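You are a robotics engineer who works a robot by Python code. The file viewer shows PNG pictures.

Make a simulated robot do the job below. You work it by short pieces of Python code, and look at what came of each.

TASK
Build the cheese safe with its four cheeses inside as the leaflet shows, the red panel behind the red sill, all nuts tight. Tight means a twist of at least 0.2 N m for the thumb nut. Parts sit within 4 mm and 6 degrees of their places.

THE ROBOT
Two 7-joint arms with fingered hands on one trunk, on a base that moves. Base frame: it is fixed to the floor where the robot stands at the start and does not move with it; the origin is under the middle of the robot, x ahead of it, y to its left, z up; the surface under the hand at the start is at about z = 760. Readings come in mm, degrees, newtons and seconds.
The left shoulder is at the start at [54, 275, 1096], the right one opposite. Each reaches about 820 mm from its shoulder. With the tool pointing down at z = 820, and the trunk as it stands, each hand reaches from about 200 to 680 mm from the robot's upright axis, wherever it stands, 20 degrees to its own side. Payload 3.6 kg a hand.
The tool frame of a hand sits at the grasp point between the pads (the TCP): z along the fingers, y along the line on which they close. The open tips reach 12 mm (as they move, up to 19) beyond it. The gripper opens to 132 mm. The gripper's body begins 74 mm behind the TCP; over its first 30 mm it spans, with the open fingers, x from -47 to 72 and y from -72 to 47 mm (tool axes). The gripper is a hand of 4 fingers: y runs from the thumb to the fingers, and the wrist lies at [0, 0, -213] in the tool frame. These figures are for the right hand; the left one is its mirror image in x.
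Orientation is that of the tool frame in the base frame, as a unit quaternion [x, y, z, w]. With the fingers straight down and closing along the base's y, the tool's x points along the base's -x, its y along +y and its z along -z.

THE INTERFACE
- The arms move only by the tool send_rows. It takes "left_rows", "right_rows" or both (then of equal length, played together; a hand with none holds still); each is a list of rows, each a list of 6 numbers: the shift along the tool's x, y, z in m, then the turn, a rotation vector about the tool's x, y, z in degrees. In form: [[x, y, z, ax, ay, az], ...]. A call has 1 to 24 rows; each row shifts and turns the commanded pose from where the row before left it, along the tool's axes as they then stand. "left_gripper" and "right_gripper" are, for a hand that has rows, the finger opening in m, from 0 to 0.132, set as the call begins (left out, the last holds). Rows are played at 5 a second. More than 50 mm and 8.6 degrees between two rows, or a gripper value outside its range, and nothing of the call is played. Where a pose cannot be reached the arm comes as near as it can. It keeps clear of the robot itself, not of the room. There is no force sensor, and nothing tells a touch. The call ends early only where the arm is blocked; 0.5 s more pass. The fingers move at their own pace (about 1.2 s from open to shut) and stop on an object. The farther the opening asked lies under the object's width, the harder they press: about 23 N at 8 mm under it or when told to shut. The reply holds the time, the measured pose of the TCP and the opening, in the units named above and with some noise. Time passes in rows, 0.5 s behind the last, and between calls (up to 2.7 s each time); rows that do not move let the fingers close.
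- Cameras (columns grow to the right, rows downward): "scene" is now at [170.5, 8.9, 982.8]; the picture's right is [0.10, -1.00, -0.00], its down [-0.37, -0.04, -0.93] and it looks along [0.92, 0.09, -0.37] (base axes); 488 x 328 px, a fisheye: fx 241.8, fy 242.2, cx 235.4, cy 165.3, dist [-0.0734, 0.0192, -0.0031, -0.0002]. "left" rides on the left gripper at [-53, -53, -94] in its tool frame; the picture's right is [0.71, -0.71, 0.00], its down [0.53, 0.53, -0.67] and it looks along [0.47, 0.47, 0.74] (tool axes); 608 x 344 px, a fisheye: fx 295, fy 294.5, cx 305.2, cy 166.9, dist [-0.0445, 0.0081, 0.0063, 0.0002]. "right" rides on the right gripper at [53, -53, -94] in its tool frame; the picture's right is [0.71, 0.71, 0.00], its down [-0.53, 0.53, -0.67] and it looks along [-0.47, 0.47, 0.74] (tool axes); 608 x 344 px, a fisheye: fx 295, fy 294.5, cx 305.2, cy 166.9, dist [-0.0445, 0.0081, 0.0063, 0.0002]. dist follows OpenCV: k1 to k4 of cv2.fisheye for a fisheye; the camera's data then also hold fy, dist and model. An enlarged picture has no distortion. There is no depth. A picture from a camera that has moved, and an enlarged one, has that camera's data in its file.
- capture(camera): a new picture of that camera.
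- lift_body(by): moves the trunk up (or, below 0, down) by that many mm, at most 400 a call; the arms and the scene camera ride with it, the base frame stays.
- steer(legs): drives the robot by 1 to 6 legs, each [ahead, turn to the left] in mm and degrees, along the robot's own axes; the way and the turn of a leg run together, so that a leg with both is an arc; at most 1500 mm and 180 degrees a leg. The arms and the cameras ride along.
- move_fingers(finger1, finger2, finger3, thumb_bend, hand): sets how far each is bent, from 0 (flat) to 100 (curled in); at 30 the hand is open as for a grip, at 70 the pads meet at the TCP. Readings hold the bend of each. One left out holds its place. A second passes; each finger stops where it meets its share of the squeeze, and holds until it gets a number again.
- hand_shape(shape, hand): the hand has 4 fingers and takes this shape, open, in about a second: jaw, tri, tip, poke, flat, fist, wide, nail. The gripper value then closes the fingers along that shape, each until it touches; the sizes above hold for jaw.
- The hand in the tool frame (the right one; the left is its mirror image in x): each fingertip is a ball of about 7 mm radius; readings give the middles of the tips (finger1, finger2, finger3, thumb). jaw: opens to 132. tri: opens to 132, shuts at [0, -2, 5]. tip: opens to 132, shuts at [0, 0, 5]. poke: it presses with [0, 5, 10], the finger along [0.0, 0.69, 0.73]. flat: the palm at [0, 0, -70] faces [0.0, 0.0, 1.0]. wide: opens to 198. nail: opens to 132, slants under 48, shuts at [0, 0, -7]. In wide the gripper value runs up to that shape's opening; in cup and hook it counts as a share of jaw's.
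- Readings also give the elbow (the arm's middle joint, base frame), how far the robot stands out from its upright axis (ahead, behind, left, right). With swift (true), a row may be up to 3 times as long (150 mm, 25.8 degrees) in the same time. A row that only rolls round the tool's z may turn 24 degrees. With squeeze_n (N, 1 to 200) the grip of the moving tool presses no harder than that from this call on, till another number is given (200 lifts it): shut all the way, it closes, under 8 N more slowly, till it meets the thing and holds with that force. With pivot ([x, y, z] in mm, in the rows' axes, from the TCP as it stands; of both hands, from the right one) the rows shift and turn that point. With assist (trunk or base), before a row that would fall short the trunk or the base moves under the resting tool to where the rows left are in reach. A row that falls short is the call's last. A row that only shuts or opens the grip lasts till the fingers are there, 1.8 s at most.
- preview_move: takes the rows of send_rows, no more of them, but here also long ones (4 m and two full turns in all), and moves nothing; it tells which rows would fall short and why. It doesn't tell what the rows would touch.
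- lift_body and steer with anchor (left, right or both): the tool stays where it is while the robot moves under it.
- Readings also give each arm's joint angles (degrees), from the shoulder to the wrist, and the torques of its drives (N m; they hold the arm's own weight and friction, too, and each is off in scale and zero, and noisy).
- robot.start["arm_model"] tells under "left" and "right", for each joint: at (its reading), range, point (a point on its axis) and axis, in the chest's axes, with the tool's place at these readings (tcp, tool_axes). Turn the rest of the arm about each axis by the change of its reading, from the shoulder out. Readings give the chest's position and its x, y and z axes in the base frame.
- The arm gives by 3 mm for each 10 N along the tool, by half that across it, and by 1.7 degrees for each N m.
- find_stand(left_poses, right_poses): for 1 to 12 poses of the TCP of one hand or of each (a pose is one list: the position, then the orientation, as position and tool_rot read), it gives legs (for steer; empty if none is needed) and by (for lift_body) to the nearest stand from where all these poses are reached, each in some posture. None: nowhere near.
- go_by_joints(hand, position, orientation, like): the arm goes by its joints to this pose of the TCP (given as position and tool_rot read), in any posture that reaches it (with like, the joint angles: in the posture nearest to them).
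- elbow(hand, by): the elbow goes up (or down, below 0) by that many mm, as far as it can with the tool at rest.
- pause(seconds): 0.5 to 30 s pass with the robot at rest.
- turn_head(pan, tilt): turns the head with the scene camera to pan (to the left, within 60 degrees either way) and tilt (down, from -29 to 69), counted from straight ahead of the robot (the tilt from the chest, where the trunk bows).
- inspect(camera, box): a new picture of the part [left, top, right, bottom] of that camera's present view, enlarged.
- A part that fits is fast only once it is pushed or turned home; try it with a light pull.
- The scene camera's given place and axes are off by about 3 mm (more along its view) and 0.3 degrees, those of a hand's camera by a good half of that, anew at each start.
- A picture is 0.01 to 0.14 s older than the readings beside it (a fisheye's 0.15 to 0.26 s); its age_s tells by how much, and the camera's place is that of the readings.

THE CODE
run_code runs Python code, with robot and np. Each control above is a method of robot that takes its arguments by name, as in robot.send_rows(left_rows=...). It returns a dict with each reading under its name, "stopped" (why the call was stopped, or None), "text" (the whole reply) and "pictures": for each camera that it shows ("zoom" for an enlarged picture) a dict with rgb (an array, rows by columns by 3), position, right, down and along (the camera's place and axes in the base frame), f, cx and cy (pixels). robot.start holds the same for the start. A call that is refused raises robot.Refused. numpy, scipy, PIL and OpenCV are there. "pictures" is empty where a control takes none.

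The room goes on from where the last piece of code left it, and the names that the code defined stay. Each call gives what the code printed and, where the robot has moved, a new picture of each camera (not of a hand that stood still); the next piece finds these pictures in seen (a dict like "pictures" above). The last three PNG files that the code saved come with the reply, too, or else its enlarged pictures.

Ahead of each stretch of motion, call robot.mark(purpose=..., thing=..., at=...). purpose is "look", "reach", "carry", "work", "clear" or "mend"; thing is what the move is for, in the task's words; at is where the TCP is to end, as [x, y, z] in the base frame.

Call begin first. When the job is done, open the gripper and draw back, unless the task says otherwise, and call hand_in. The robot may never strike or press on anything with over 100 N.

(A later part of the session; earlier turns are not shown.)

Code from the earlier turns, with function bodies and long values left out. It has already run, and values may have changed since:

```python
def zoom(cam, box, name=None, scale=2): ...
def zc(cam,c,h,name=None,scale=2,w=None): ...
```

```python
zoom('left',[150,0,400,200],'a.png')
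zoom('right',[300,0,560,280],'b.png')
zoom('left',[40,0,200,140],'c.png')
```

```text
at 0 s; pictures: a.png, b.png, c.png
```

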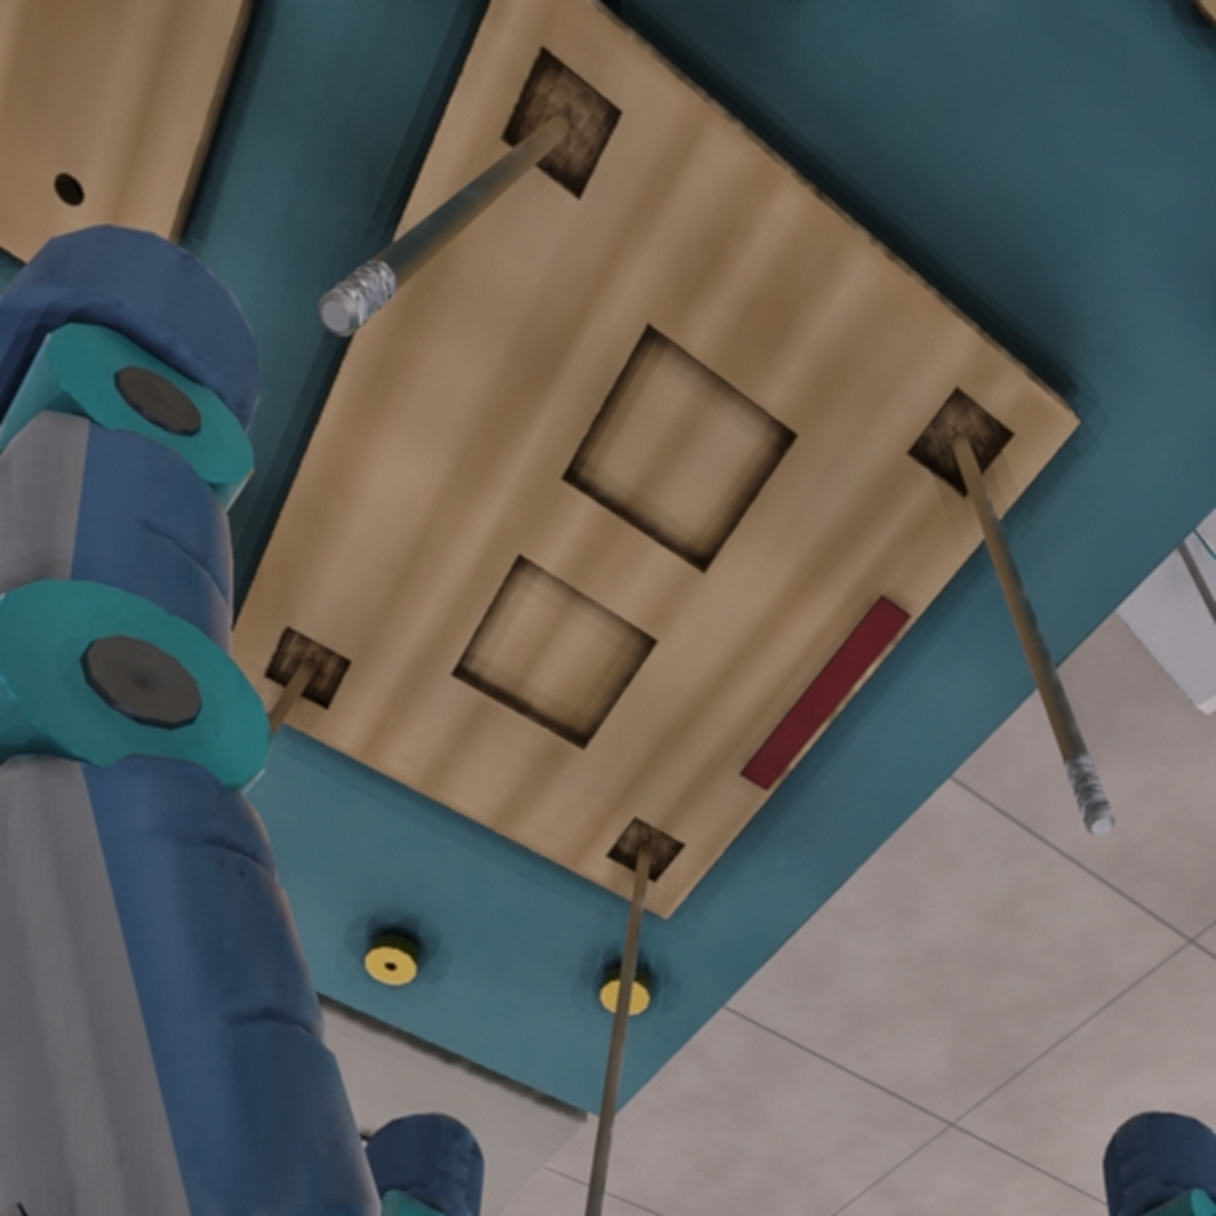

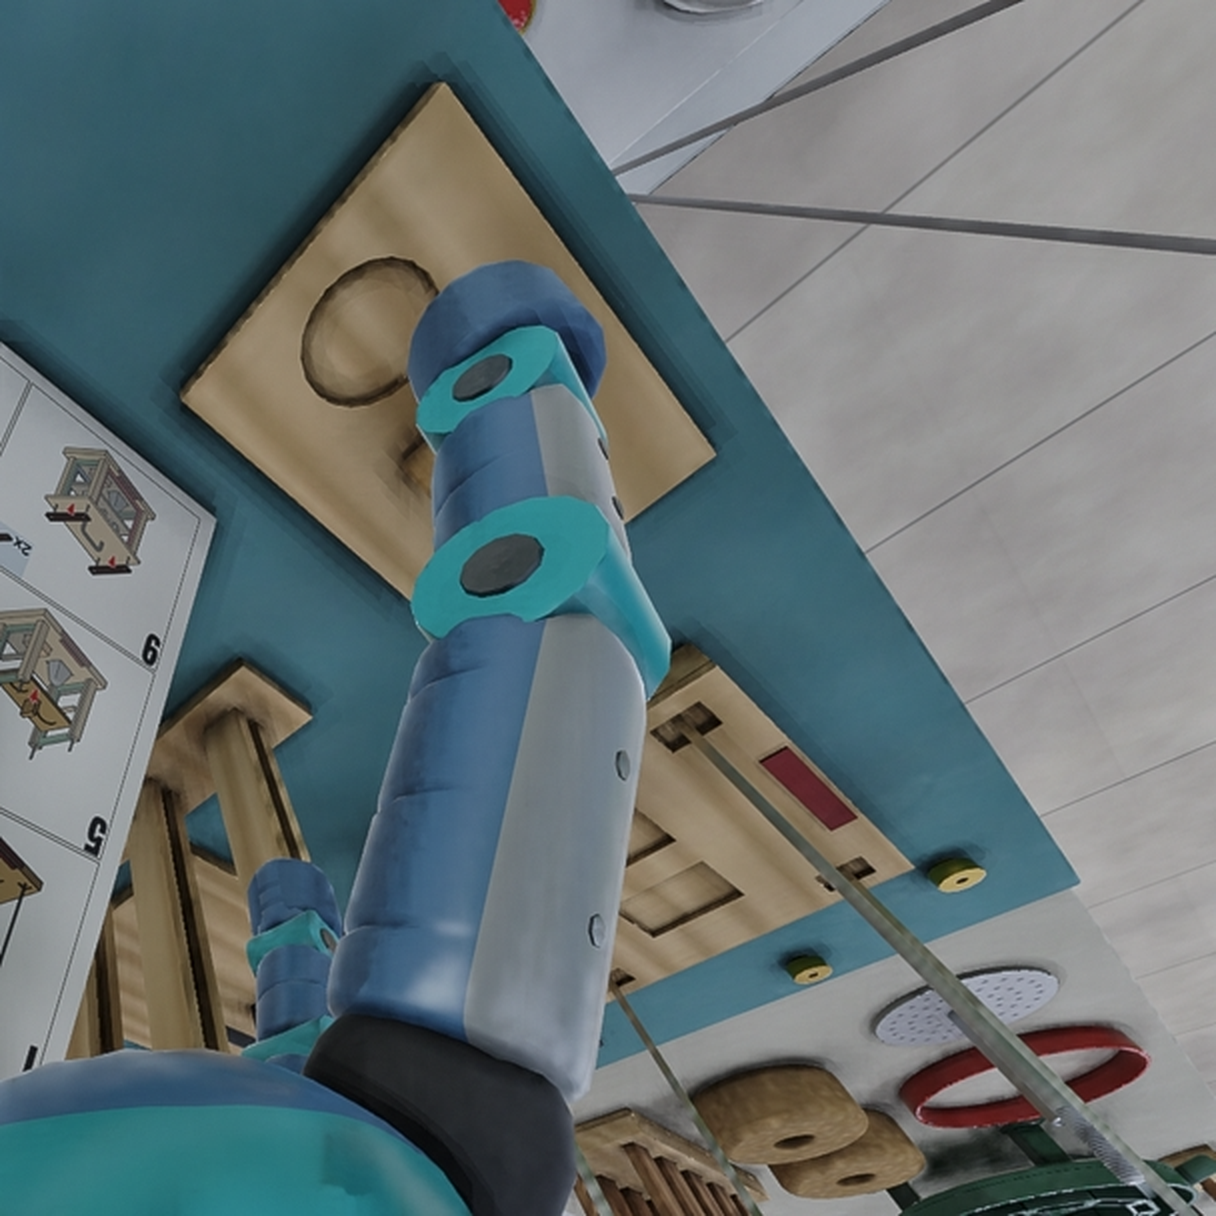

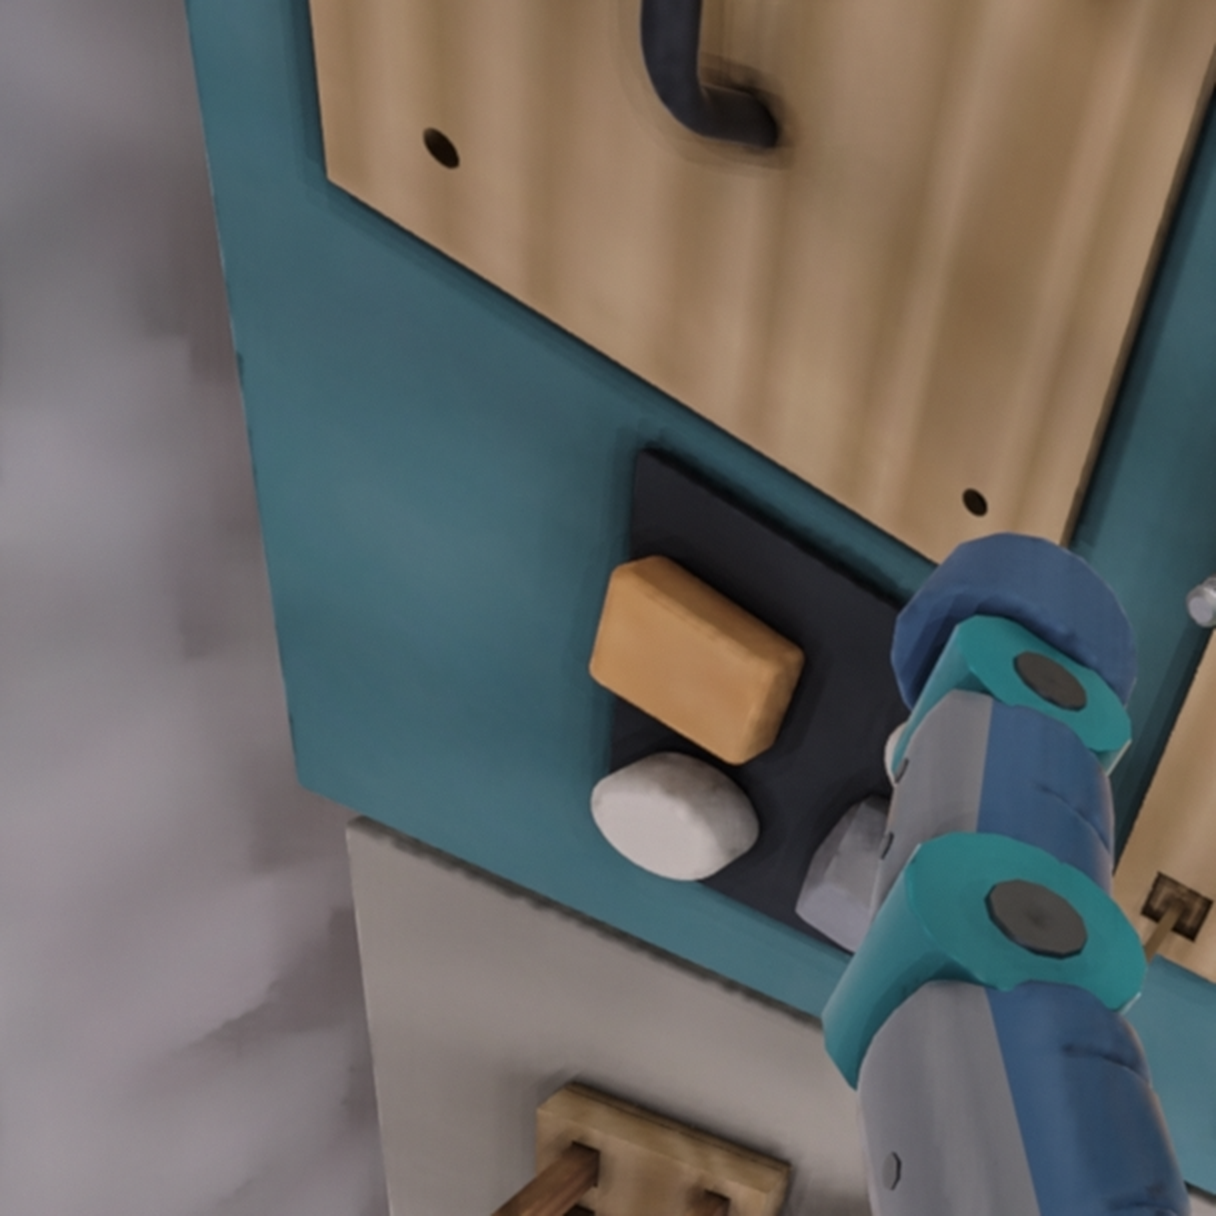

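```python
lib = r'''
import numpy as np, cv2, pickle
from PIL import Image, ImageDraw
from scipy.spatial.transform import Rotation as Rot, Slerp
from scipy.optimize import least_squares
np.set_printoptions(precision=2, suppress=True, linewidth=160)
def camR(p):
    M=np.array([p['right'],p['down'],p['along']],float).T
    U,S,Vt=np.linalg.svd(M); return U@Vt
def proj(p,P):
    P=np.atleast_2d(np.array(P,float)); c=(P-np.array(p['position']))@camR(p)
    if p.get('dist') is not None:
        r=np.hypot(c[:,0],c[:,1])+1e-12; th=np.arctan2(r,c[:,2]); k=p['dist']
        td=th*(1+k[0]*th**2+k[1]*th**4+k[2]*th**6+k[3]*th**8)
        u=p['f']*td*c[:,0]/r+p['cx']; v=p.get('fy',p['f'])*td*c[:,1]/r+p['cy']
    else:
        u=p['f']*c[:,0]/c[:,2]+p['cx']; v=p['f']*c[:,1]/c[:,2]+p['cy']
    return np.stack([u,v],1)
def ray(p,uv):
    u,v=uv
    if p.get('dist') is not None:
        x=(u-p['cx'])/p['f']; y=(v-p['cy'])/p.get('fy',p['f']); td=np.hypot(x,y)+1e-12; k=p['dist']; th=td
        for i in range(20):
            g=th*(1+k[0]*th**2+k[1]*th**4+k[2]*th**6+k[3]*th**8)-td
            th-=g/(1+3*k[0]*th**2+5*k[1]*th**4+7*k[2]*th**6+9*k[3]*th**8)
        d=np.array([np.sin(th)*x/td,np.sin(th)*y/td,np.cos(th)])
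    else:
        d=np.array([(u-p['cx'])/p['f'],(v-p['cy'])/p['f'],1.])
    d=camR(p)@d; return d/np.linalg.norm(d)
def onz(p,uv,z,ax=2):
    d=ray(p,uv); o=np.array(p['position'],float); return o+d*(z-o[ax])/d[ax]
def tri(obs):
    A=np.zeros((3,3)); b=np.zeros(3)
    for p,uv in obs:
        d=ray(p,uv); M=np.eye(3)-np.outer(d,d); A+=M; b+=M@np.array(p['position'],float)
    X=np.linalg.solve(A,b)
    res=[np.linalg.norm(np.cross(X-np.array(p['position']),ray(p,uv))) for p,uv in obs]
    return X,np.array(res)
def up(p,s):
    q=dict(p); q['rgb']=np.array(Image.fromarray(p['rgb']).resize((int(p['rgb'].shape[1]*s),int(p['rgb'].shape[0]*s)),Image.LANCZOS))
    q['f']=p['f']*s; q['cx']=(p['cx']+.5)*s-.5; q['cy']=(p['cy']+.5)*s-.5
    if 'fy' in p: q['fy']=p['fy']*s
    return q
def save(p,name,gain=1.0):
    a=p['rgb'] if isinstance(p,dict) else p
    if gain!=1.0: a=np.clip(a.astype(float)*gain,0,255).astype(np.uint8)
    Image.fromarray(a).save(name)
def ortho(p,x0,x1,y0,y1,z,s=2.0,grid=50):
    # top view: picture up = +x, picture left = +y
    H=int((x1-x0)*s); W=int((y1-y0)*s)
    X,Y=np.meshgrid(x1-(np.arange(H)+.5)/s, y1-(np.arange(W)+.5)/s, indexing='ij')
    P=np.stack([X.ravel(),Y.ravel(),np.full(X.size,z)],1)
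    uv=proj(p,P).astype(np.float32)
    front=((P-np.array(p['position']))@camR(p))[:,2]>-0.2*np.linalg.norm(P-np.array(p['position']),axis=1)
    uv[~front]=-10
    im=cv2.remap(p['rgb'],uv[:,0].reshape(H,W),uv[:,1].reshape(H,W),cv2.INTER_CUBIC)
    if grid:
        ov=im.copy()
        for x in np.arange(np.ceil(x0/grid)*grid,x1,grid):
            r=int((x1-x)*s); cv2.line(ov,(0,r),(W,r),(255,255,0),1)
        for y in np.arange(np.ceil(y0/grid)*grid,y1,grid):
            c=int((y1-y)*s); cv2.line(ov,(c,0),(c,H),(255,255,0),1)
        im=cv2.addWeighted(im,.75,ov,.25,0)
        for x in np.arange(np.ceil(x0/grid)*grid,x1,grid):
            r=int((x1-x)*s); cv2.putText(im,'%d'%x,(2,r-2),0,.4,(255,255,0),1)
        for y in np.arange(np.ceil(y0/grid)*grid,y1,grid):
            c=int((y1-y)*s); cv2.putText(im,'%d'%y,(c+2,12),0,.4,(255,255,0),1)
    return im
'''
open('lib.py','w').write(lib); exec(lib)
S0=robot.start['pictures']
for k,p in S0.items(): print(k,{a:b for a,b in p.items() if a!='rgb'})
def zoom(cam, box, name=None, scale=2, gain=1.0):
    r=robot.inspect(camera=cam, box=[int(round(b)) for b in box])
    z=up(r['pictures']['zoom'],scale) if scale!=1 else r['pictures']['zoom']
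    if name: save(z,name,gain)
    return z
save(ortho(S0['scene'],250,1000,-550,550,760,1.1),'a.png',1.2)
save(ortho(S0['left'],250,1000,-550,550,760,1.1),'b.png',1.2)
save(ortho(S0['right'],250,1000,-550,550,760,1.1),'c.png',1.2)
```

```text
scene {'position': array([170.5,   8.9, 982.8]), 'right': array([ 0.1, -1. , -0. ]), 'down': array([-0.37, -0.04, -0.93]), 'along': array([ 0.92,  0.09, -0.37]), 'f': 241.8, 'cx': 235.4, 'cy': 165.3, 'fy': 242.2, 'dist': array([-0.07,  0.02, -0.  , -0.  ]), 'model': 'fisheye', 'age_s': 0.218}
right {'position': array([ 473.7, -295.2, 1114.5]), 'right': array([-0.71,  0.71,  0.  ]), 'down': array([0.53, 0.53, 0.67]), 'along': array([ 0.47,  0.47, -0.74]), 'f': 295.0, 'cx': 305.2, 'cy': 166.9, 'fy': 294.5, 'dist': array([-0.04,  0.01,  0.01,  0.  ]), 'model': 'fisheye', 'age_s': 0.224}
left {'position': array([ 547.8,  105. , 1208. ]), 'right': array([-0.71, -0.71,  0.  ]), 'down': array([-0.53,  0.53,  0.67]), 'along': array([-0.47,  0.47, -0.74]), 'f': 295.0, 'cx': 305.2, 'cy': 166.9, 'fy': 294.5, 'dist': array([-0.04,  0.01,  0.01,  0.  ]), 'model': 'fisheye', 'age_s': 0.217}
at 0 s; pictures: a.png, b.png, c.png
```

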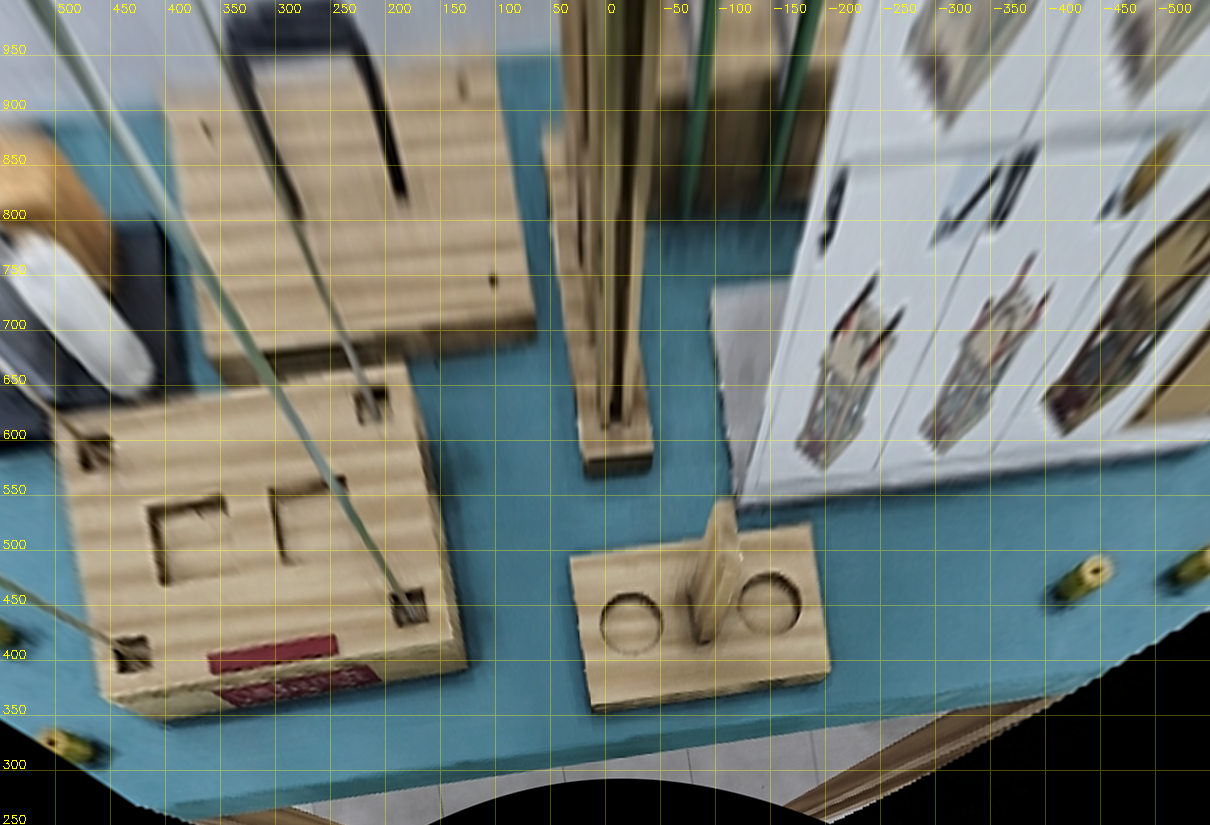

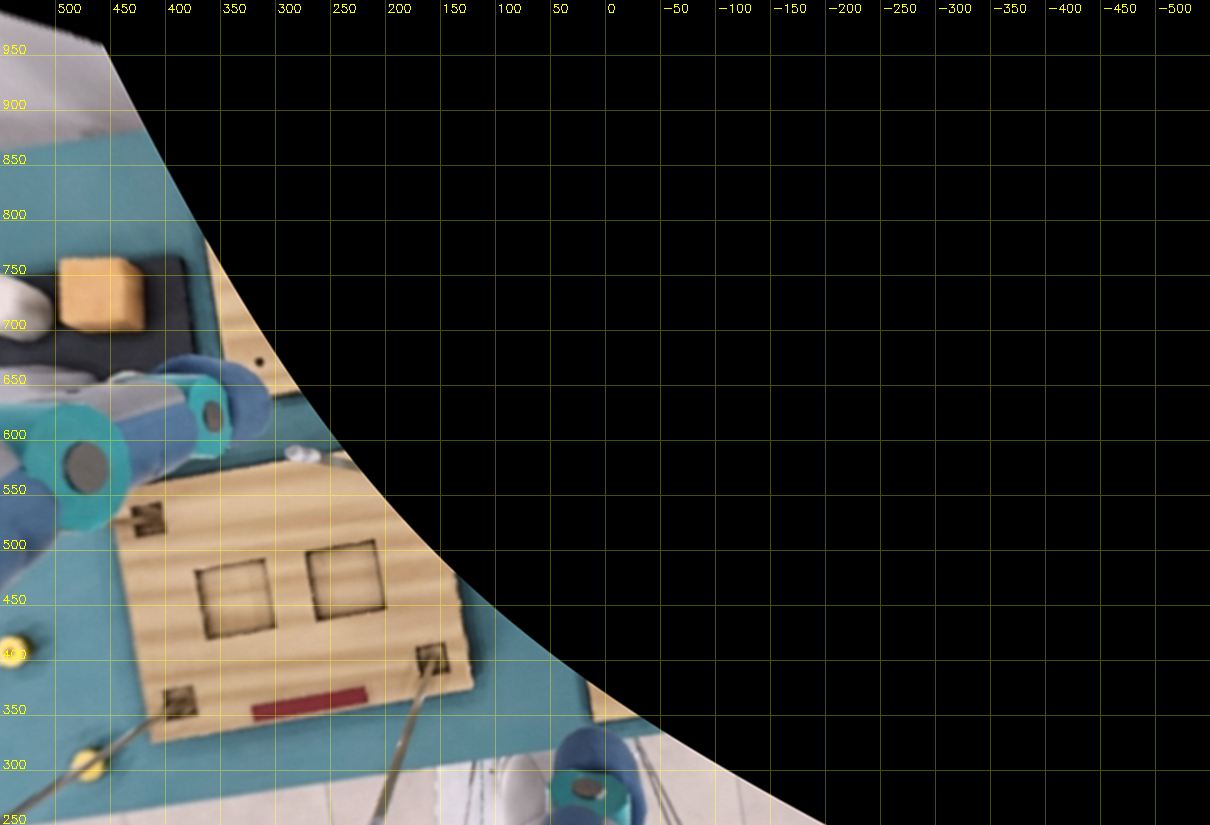

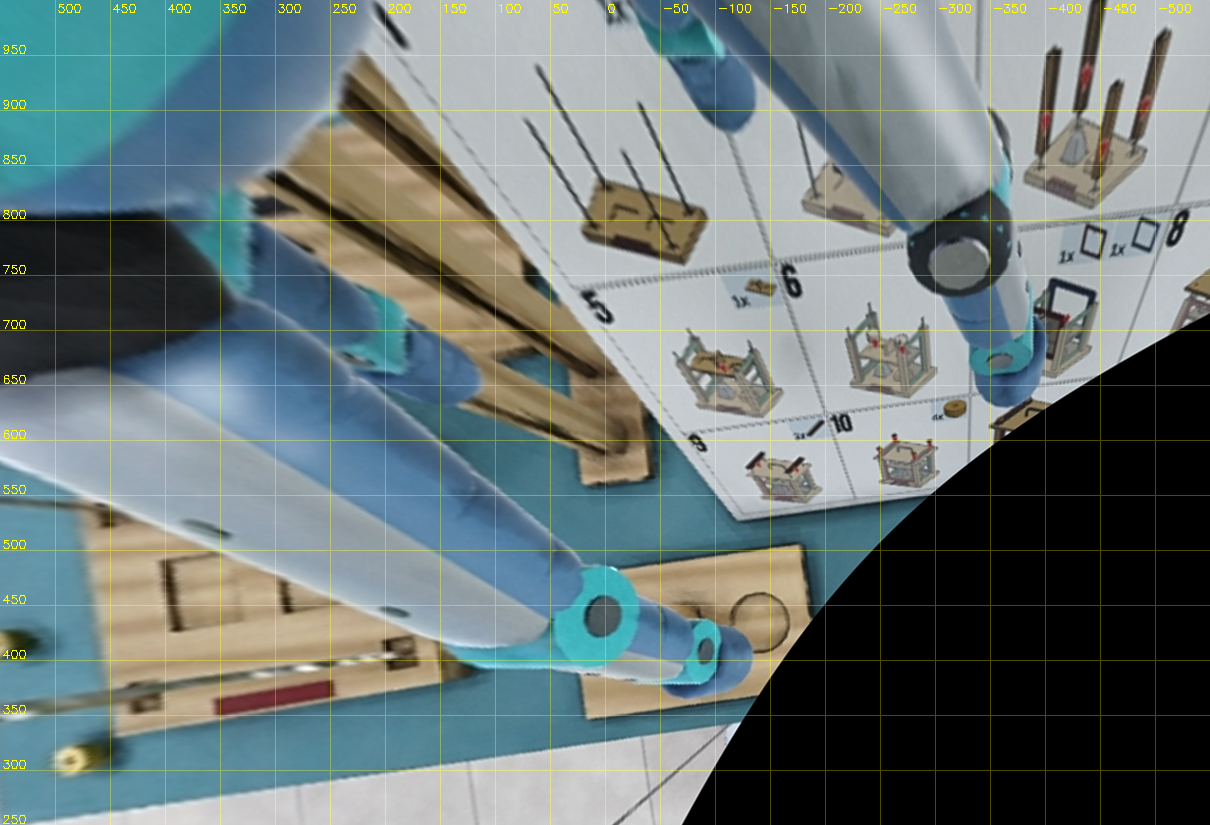

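```python
Z={}
Z['l_body']=zoom('left',[380,0,608,344],'a.png',2)
Z['r_body']=zoom('right',[440,0,608,200],'b.png',2)
Z['s_right']=zoom('scene',[430,150,488,250],'c.png',2)
for k,p in Z.items(): print(k,p['f'],p['cx'],p['cy'],p['rgb'].shape)
```

```text
l_body 283.6 608.1 608.1 (1216, 1216, 3)
r_body 519.4 102.3 1113.9 (1216, 1216, 3)
s_right 227.6 488.1 488.1 (976, 976, 3)
at 0 s; pictures: a.png, b.png, c.png
```

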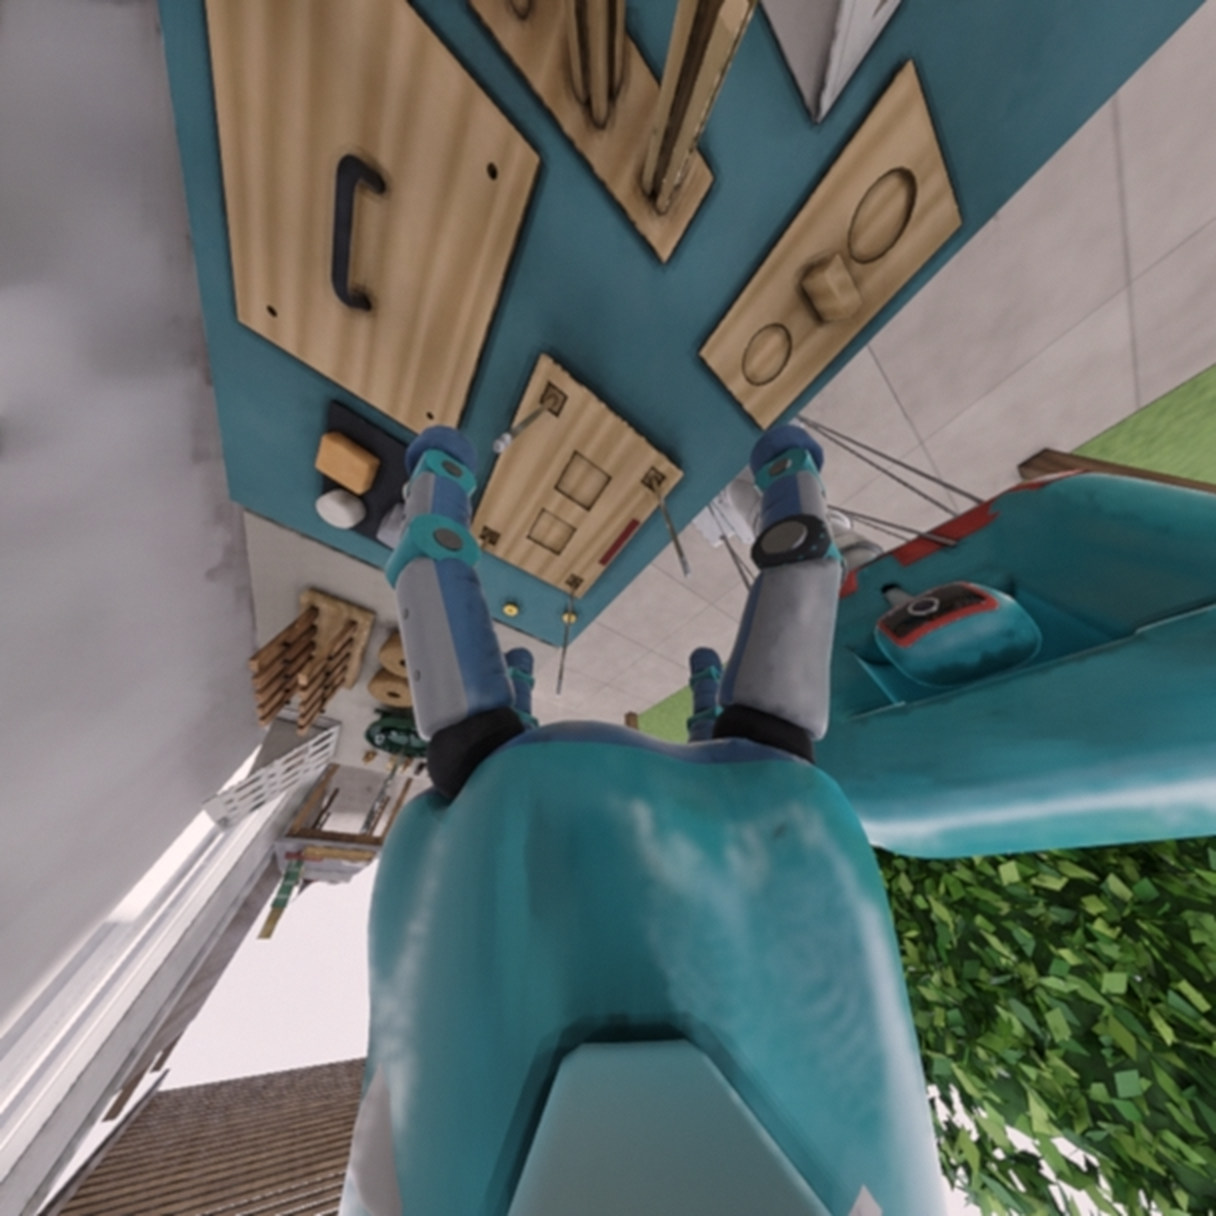

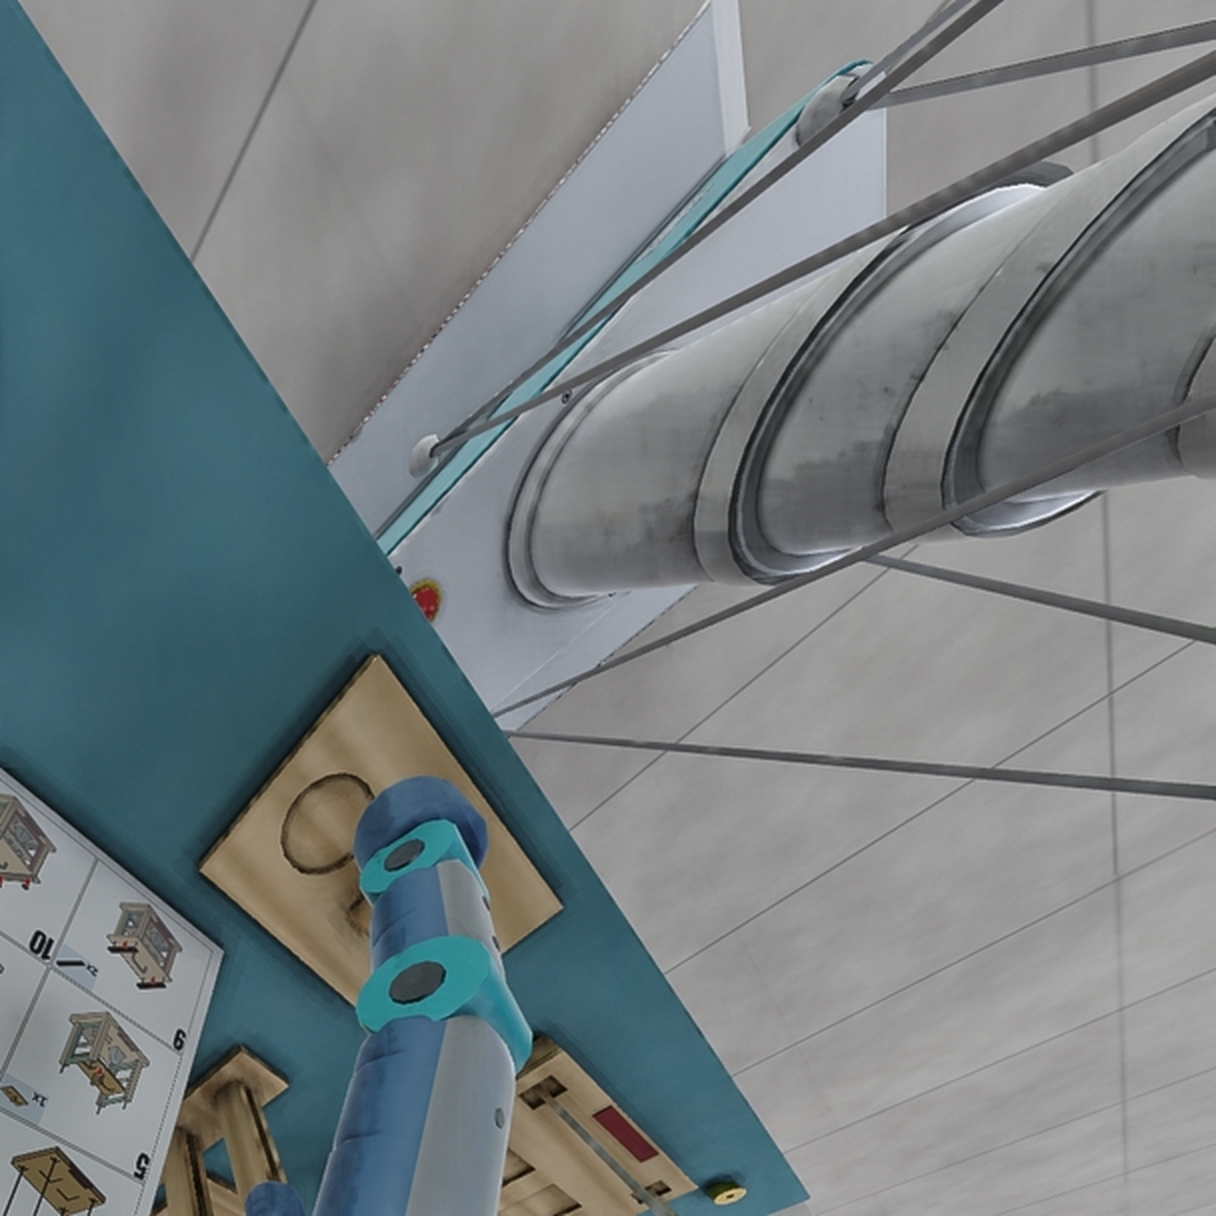

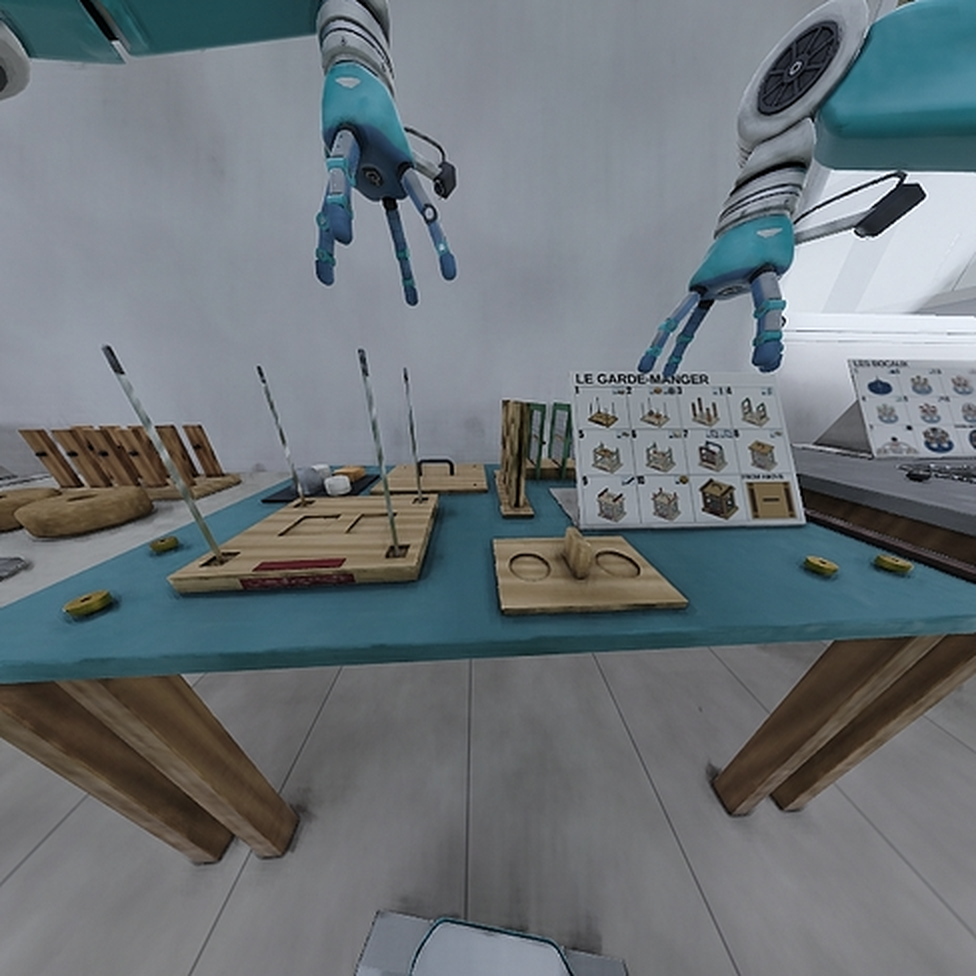

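```python
CUR=dict(S0)   # newest plain picture per camera
ST=robot.start
def zat(cam,P,h,name=None,scale=2,gain=1.0):
    p=CUR[cam]; P=np.array(P,float); c=proj(p,P)[0]
    d=np.linalg.norm(P-p['position']); r=h/d*p['f']
    H,W=p['rgb'].shape[:2]
    box=[max(0,c[0]-r),max(0,c[1]-r),min(W,c[0]+r),min(H,c[1]+r)]
    z=zoom(cam,box,name,scale,gain); z['cam']=cam
    return z
Z['s0_baseR']=zoom('scene',[100,160,190,260],'a.png',2,1.2)
Z['s0_baseL']=zoom('scene',[25,165,105,245],'b.png',2,1.2)
Z['l0_base']=zoom('left',[180,0,390,190],'c.png',2,1.2)
for k in ['s0_baseR','s0_baseL','l0_base']: p=Z[k]; print(k,p['f'],p['cx'],p['cy'],p['rgb'].shape,p['position'])
```

```text
s0_baseR 1902.2 1334.1 48.5 (976, 976, 3) [170.5   8.9 982.8]
s0_baseL 1222.4 1726.7 162.9 (976, 976, 3) [170.5   8.9 982.8]
l0_base 1398.2 739.1 1042.3 (1216, 1216, 3) [ 547.8  105.  1208. ]
at 0 s; pictures: a.png, b.png, c.png
```

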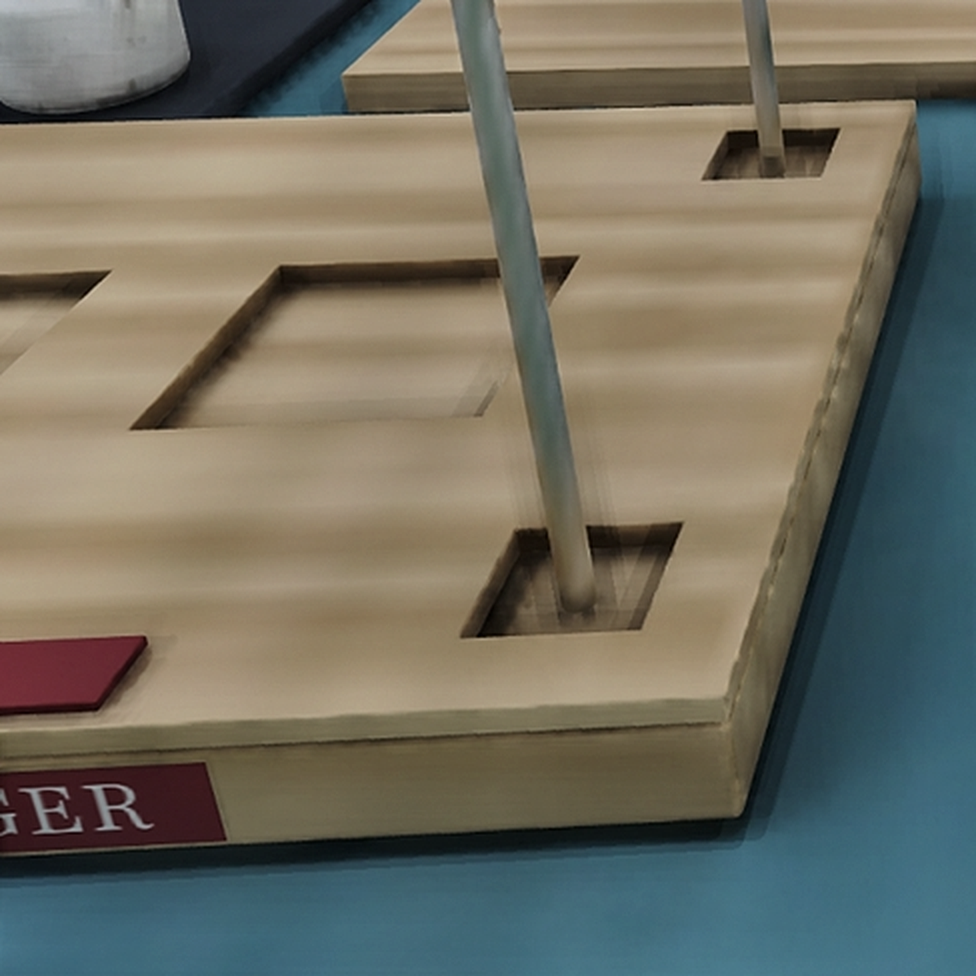

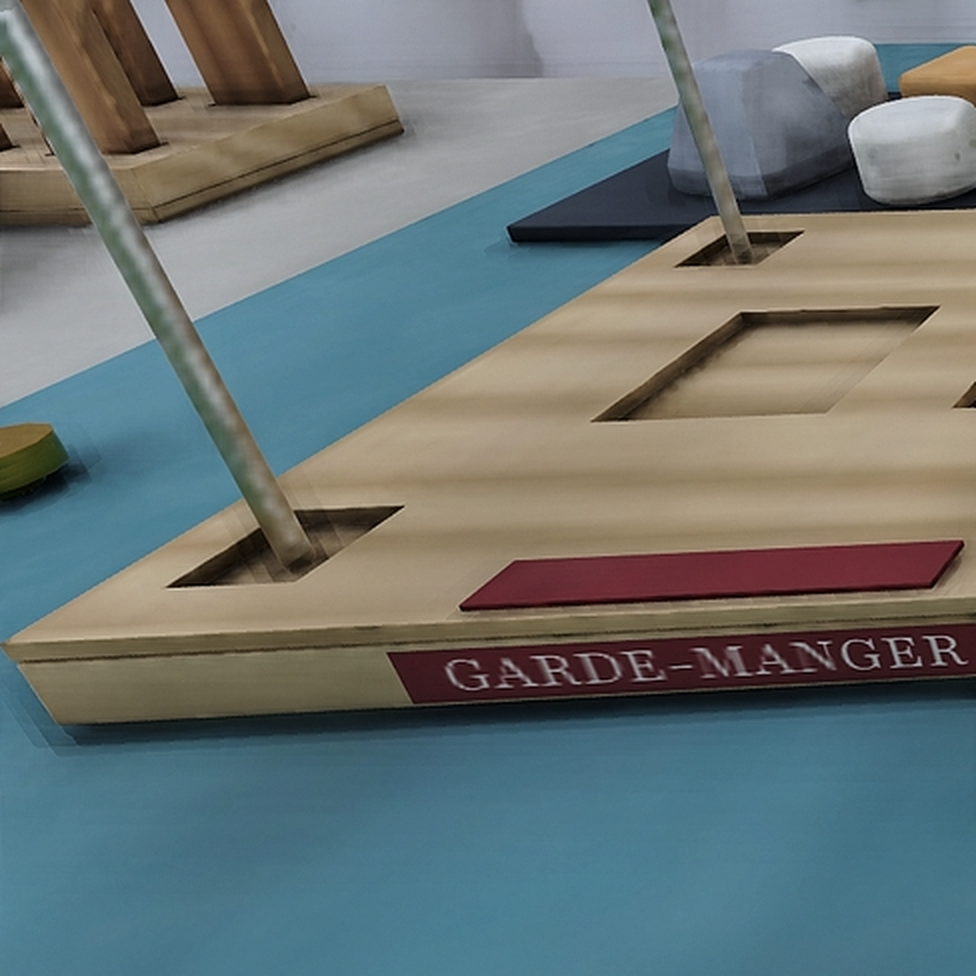

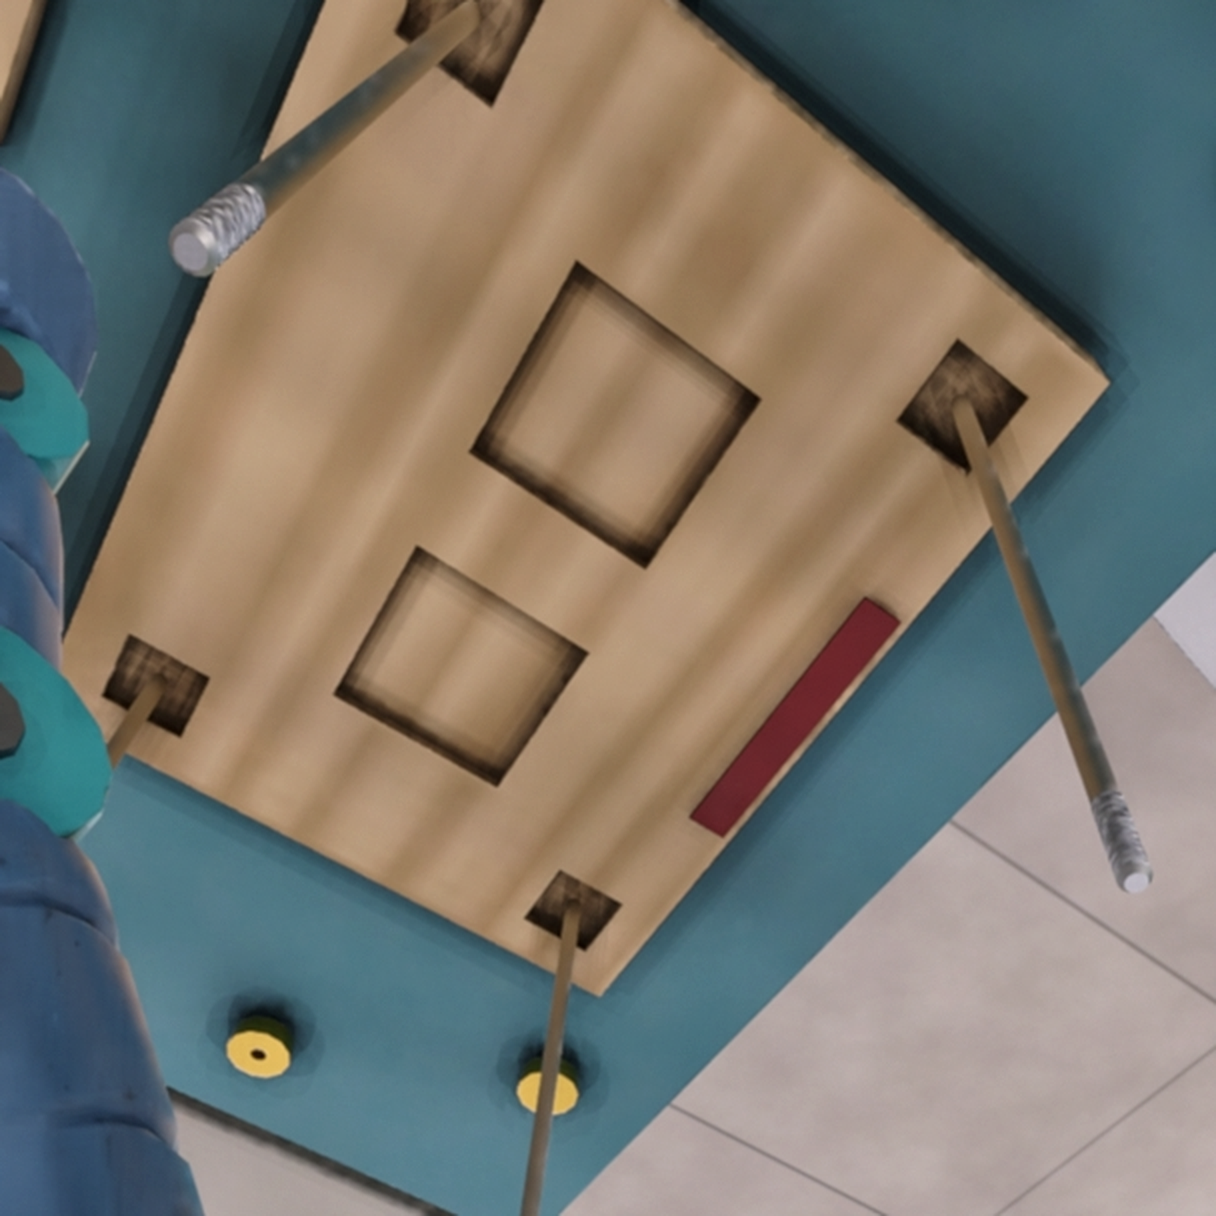

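```python
OBS={}
def ob(key,**pts):
    for n,uv in pts.items(): OBS.setdefault(n,{})[key]=np.array(uv,float)
def T(n,keys=None):
    o=[(Z[k],uv) for k,uv in OBS[n].items() if keys is None or k in keys]
    return tri(o)
ob('l0_base',bFR=(1110,382),bFL=(600,996),sFR_BR=(958,339),sFR_FR=(1028,398),sFR_FL=(968,472),sFR_BL=(897,419),
   pR_BR=(577,260),pR_FR=(762,399),pR_FL=(647,569),pR_BL=(469,452),pL_BR=(417,545),pL_FR=(589,653),pL_FL=(498,787),pL_BL=(333,693),
   sFL_BR=(561,870),sFL_FR=(622,905),sFL_FL=(585,950),sFL_BL=(524,917),sBL_BR=(129,634),sBL_FR=(209,678),sBL_FL=(181,737),sBL_BL=(102,696),sBR_FL=(493,106),sBR_BL=(395,33),
   rodFR=(1135,882),rodBR=(190,250))
ob('s0_baseR',sFR_BL=(515,529),sFR_BR=(683,521),sFR_FR=(641,629),sFR_FL=(459,638),sBR_BL=(726,130),sBR_BR=(840,127),sBR_FR=(821,177),sBR_FL=(701,180),
   pR_BL=(279,266),pR_BR=(580,256),pR_FR=(481,415),pR_FL=(129,430),pL_BR=(112,270),bFR=(727,697),bBR=(914,100))
ob('s0_baseL',sFL_BR=(404,506),sFL_FR=(293,582),sFL_FL=(165,587),sBL_BR=(804,231),sBL_FL=(674,267),sBL_FR=(757,263),pL_BL=(741,312),pL_BR=(939,306),pL_FR=(829,412),pL_FL=(592,421),bFL=(2,645))
for n in OBS:
    if len(OBS[n])>1: X,r=T(n); print(n,X,r)
Z['s0_rodR']=zoom('scene',[118,35,168,85],'a.png',2,1.2)
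Z['s0_rodL']=zoom('scene',[8,60,70,110],'b.png',2,1.2)
Z['l0_rodFL']=zoom('left',[228,215,288,275],'c.png',2,1.2)
```

```text
bFR [384.72 119.11 789.46] [0.06 0.06]
bFL [337.14 391.76 790.44] [0.79 0.79]
sFR_BR [424.15 142.36 790.43] [0.17 0.17]
sFR_FR [397.78 138.07 789.79] [0.04 0.04]
sFR_FL [393.19 163.98 789.78] [0.92 0.92]
sFR_BL [419.61 168.73 790.27] [0.75 0.75]
pR_BR [511.4  201.99 790.71] [0.31 0.31]
pR_FR [451.18 191.83 790.67] [0.36 0.36]
pR_FL [440.43 251.98 790.65] [0.72 0.72]
pR_BL [500.92 262.44 790.79] [0.54 0.54]
pL_BR [494.98 295.81 791.19] [0.94 0.26 0.78]
pL_FR [435.1  285.16 790.83] [0.28 0.28]
pL_FL [424.39 345.37 791.04] [0.85 0.85]
pL_BL [484.78 355.67 791.12] [1.07 1.07]
sFL_BR [386.53 356.69 790.91] [0.89 0.89]
sFL_FR [360.29 353.05 790.39] [0.85 0.85]
sFL_FL [355.92 378.96 790.53] [1.2 1.2]
sBL_BR [542.52 383.42 791.6 ] [0.75 0.75]
sBL_FR [516.58 378.83 791.73] [0.71 0.71]
sBL_FL [511.66 405.11 791.29] [0.99 0.99]
sBR_FL [548.72 190.7  791.03] [0.51 0.51]
sBR_BL [574.9  195.46 791.59] [0.33 0.33]
at 0 s; pictures: a.png, b.png, c.png
```

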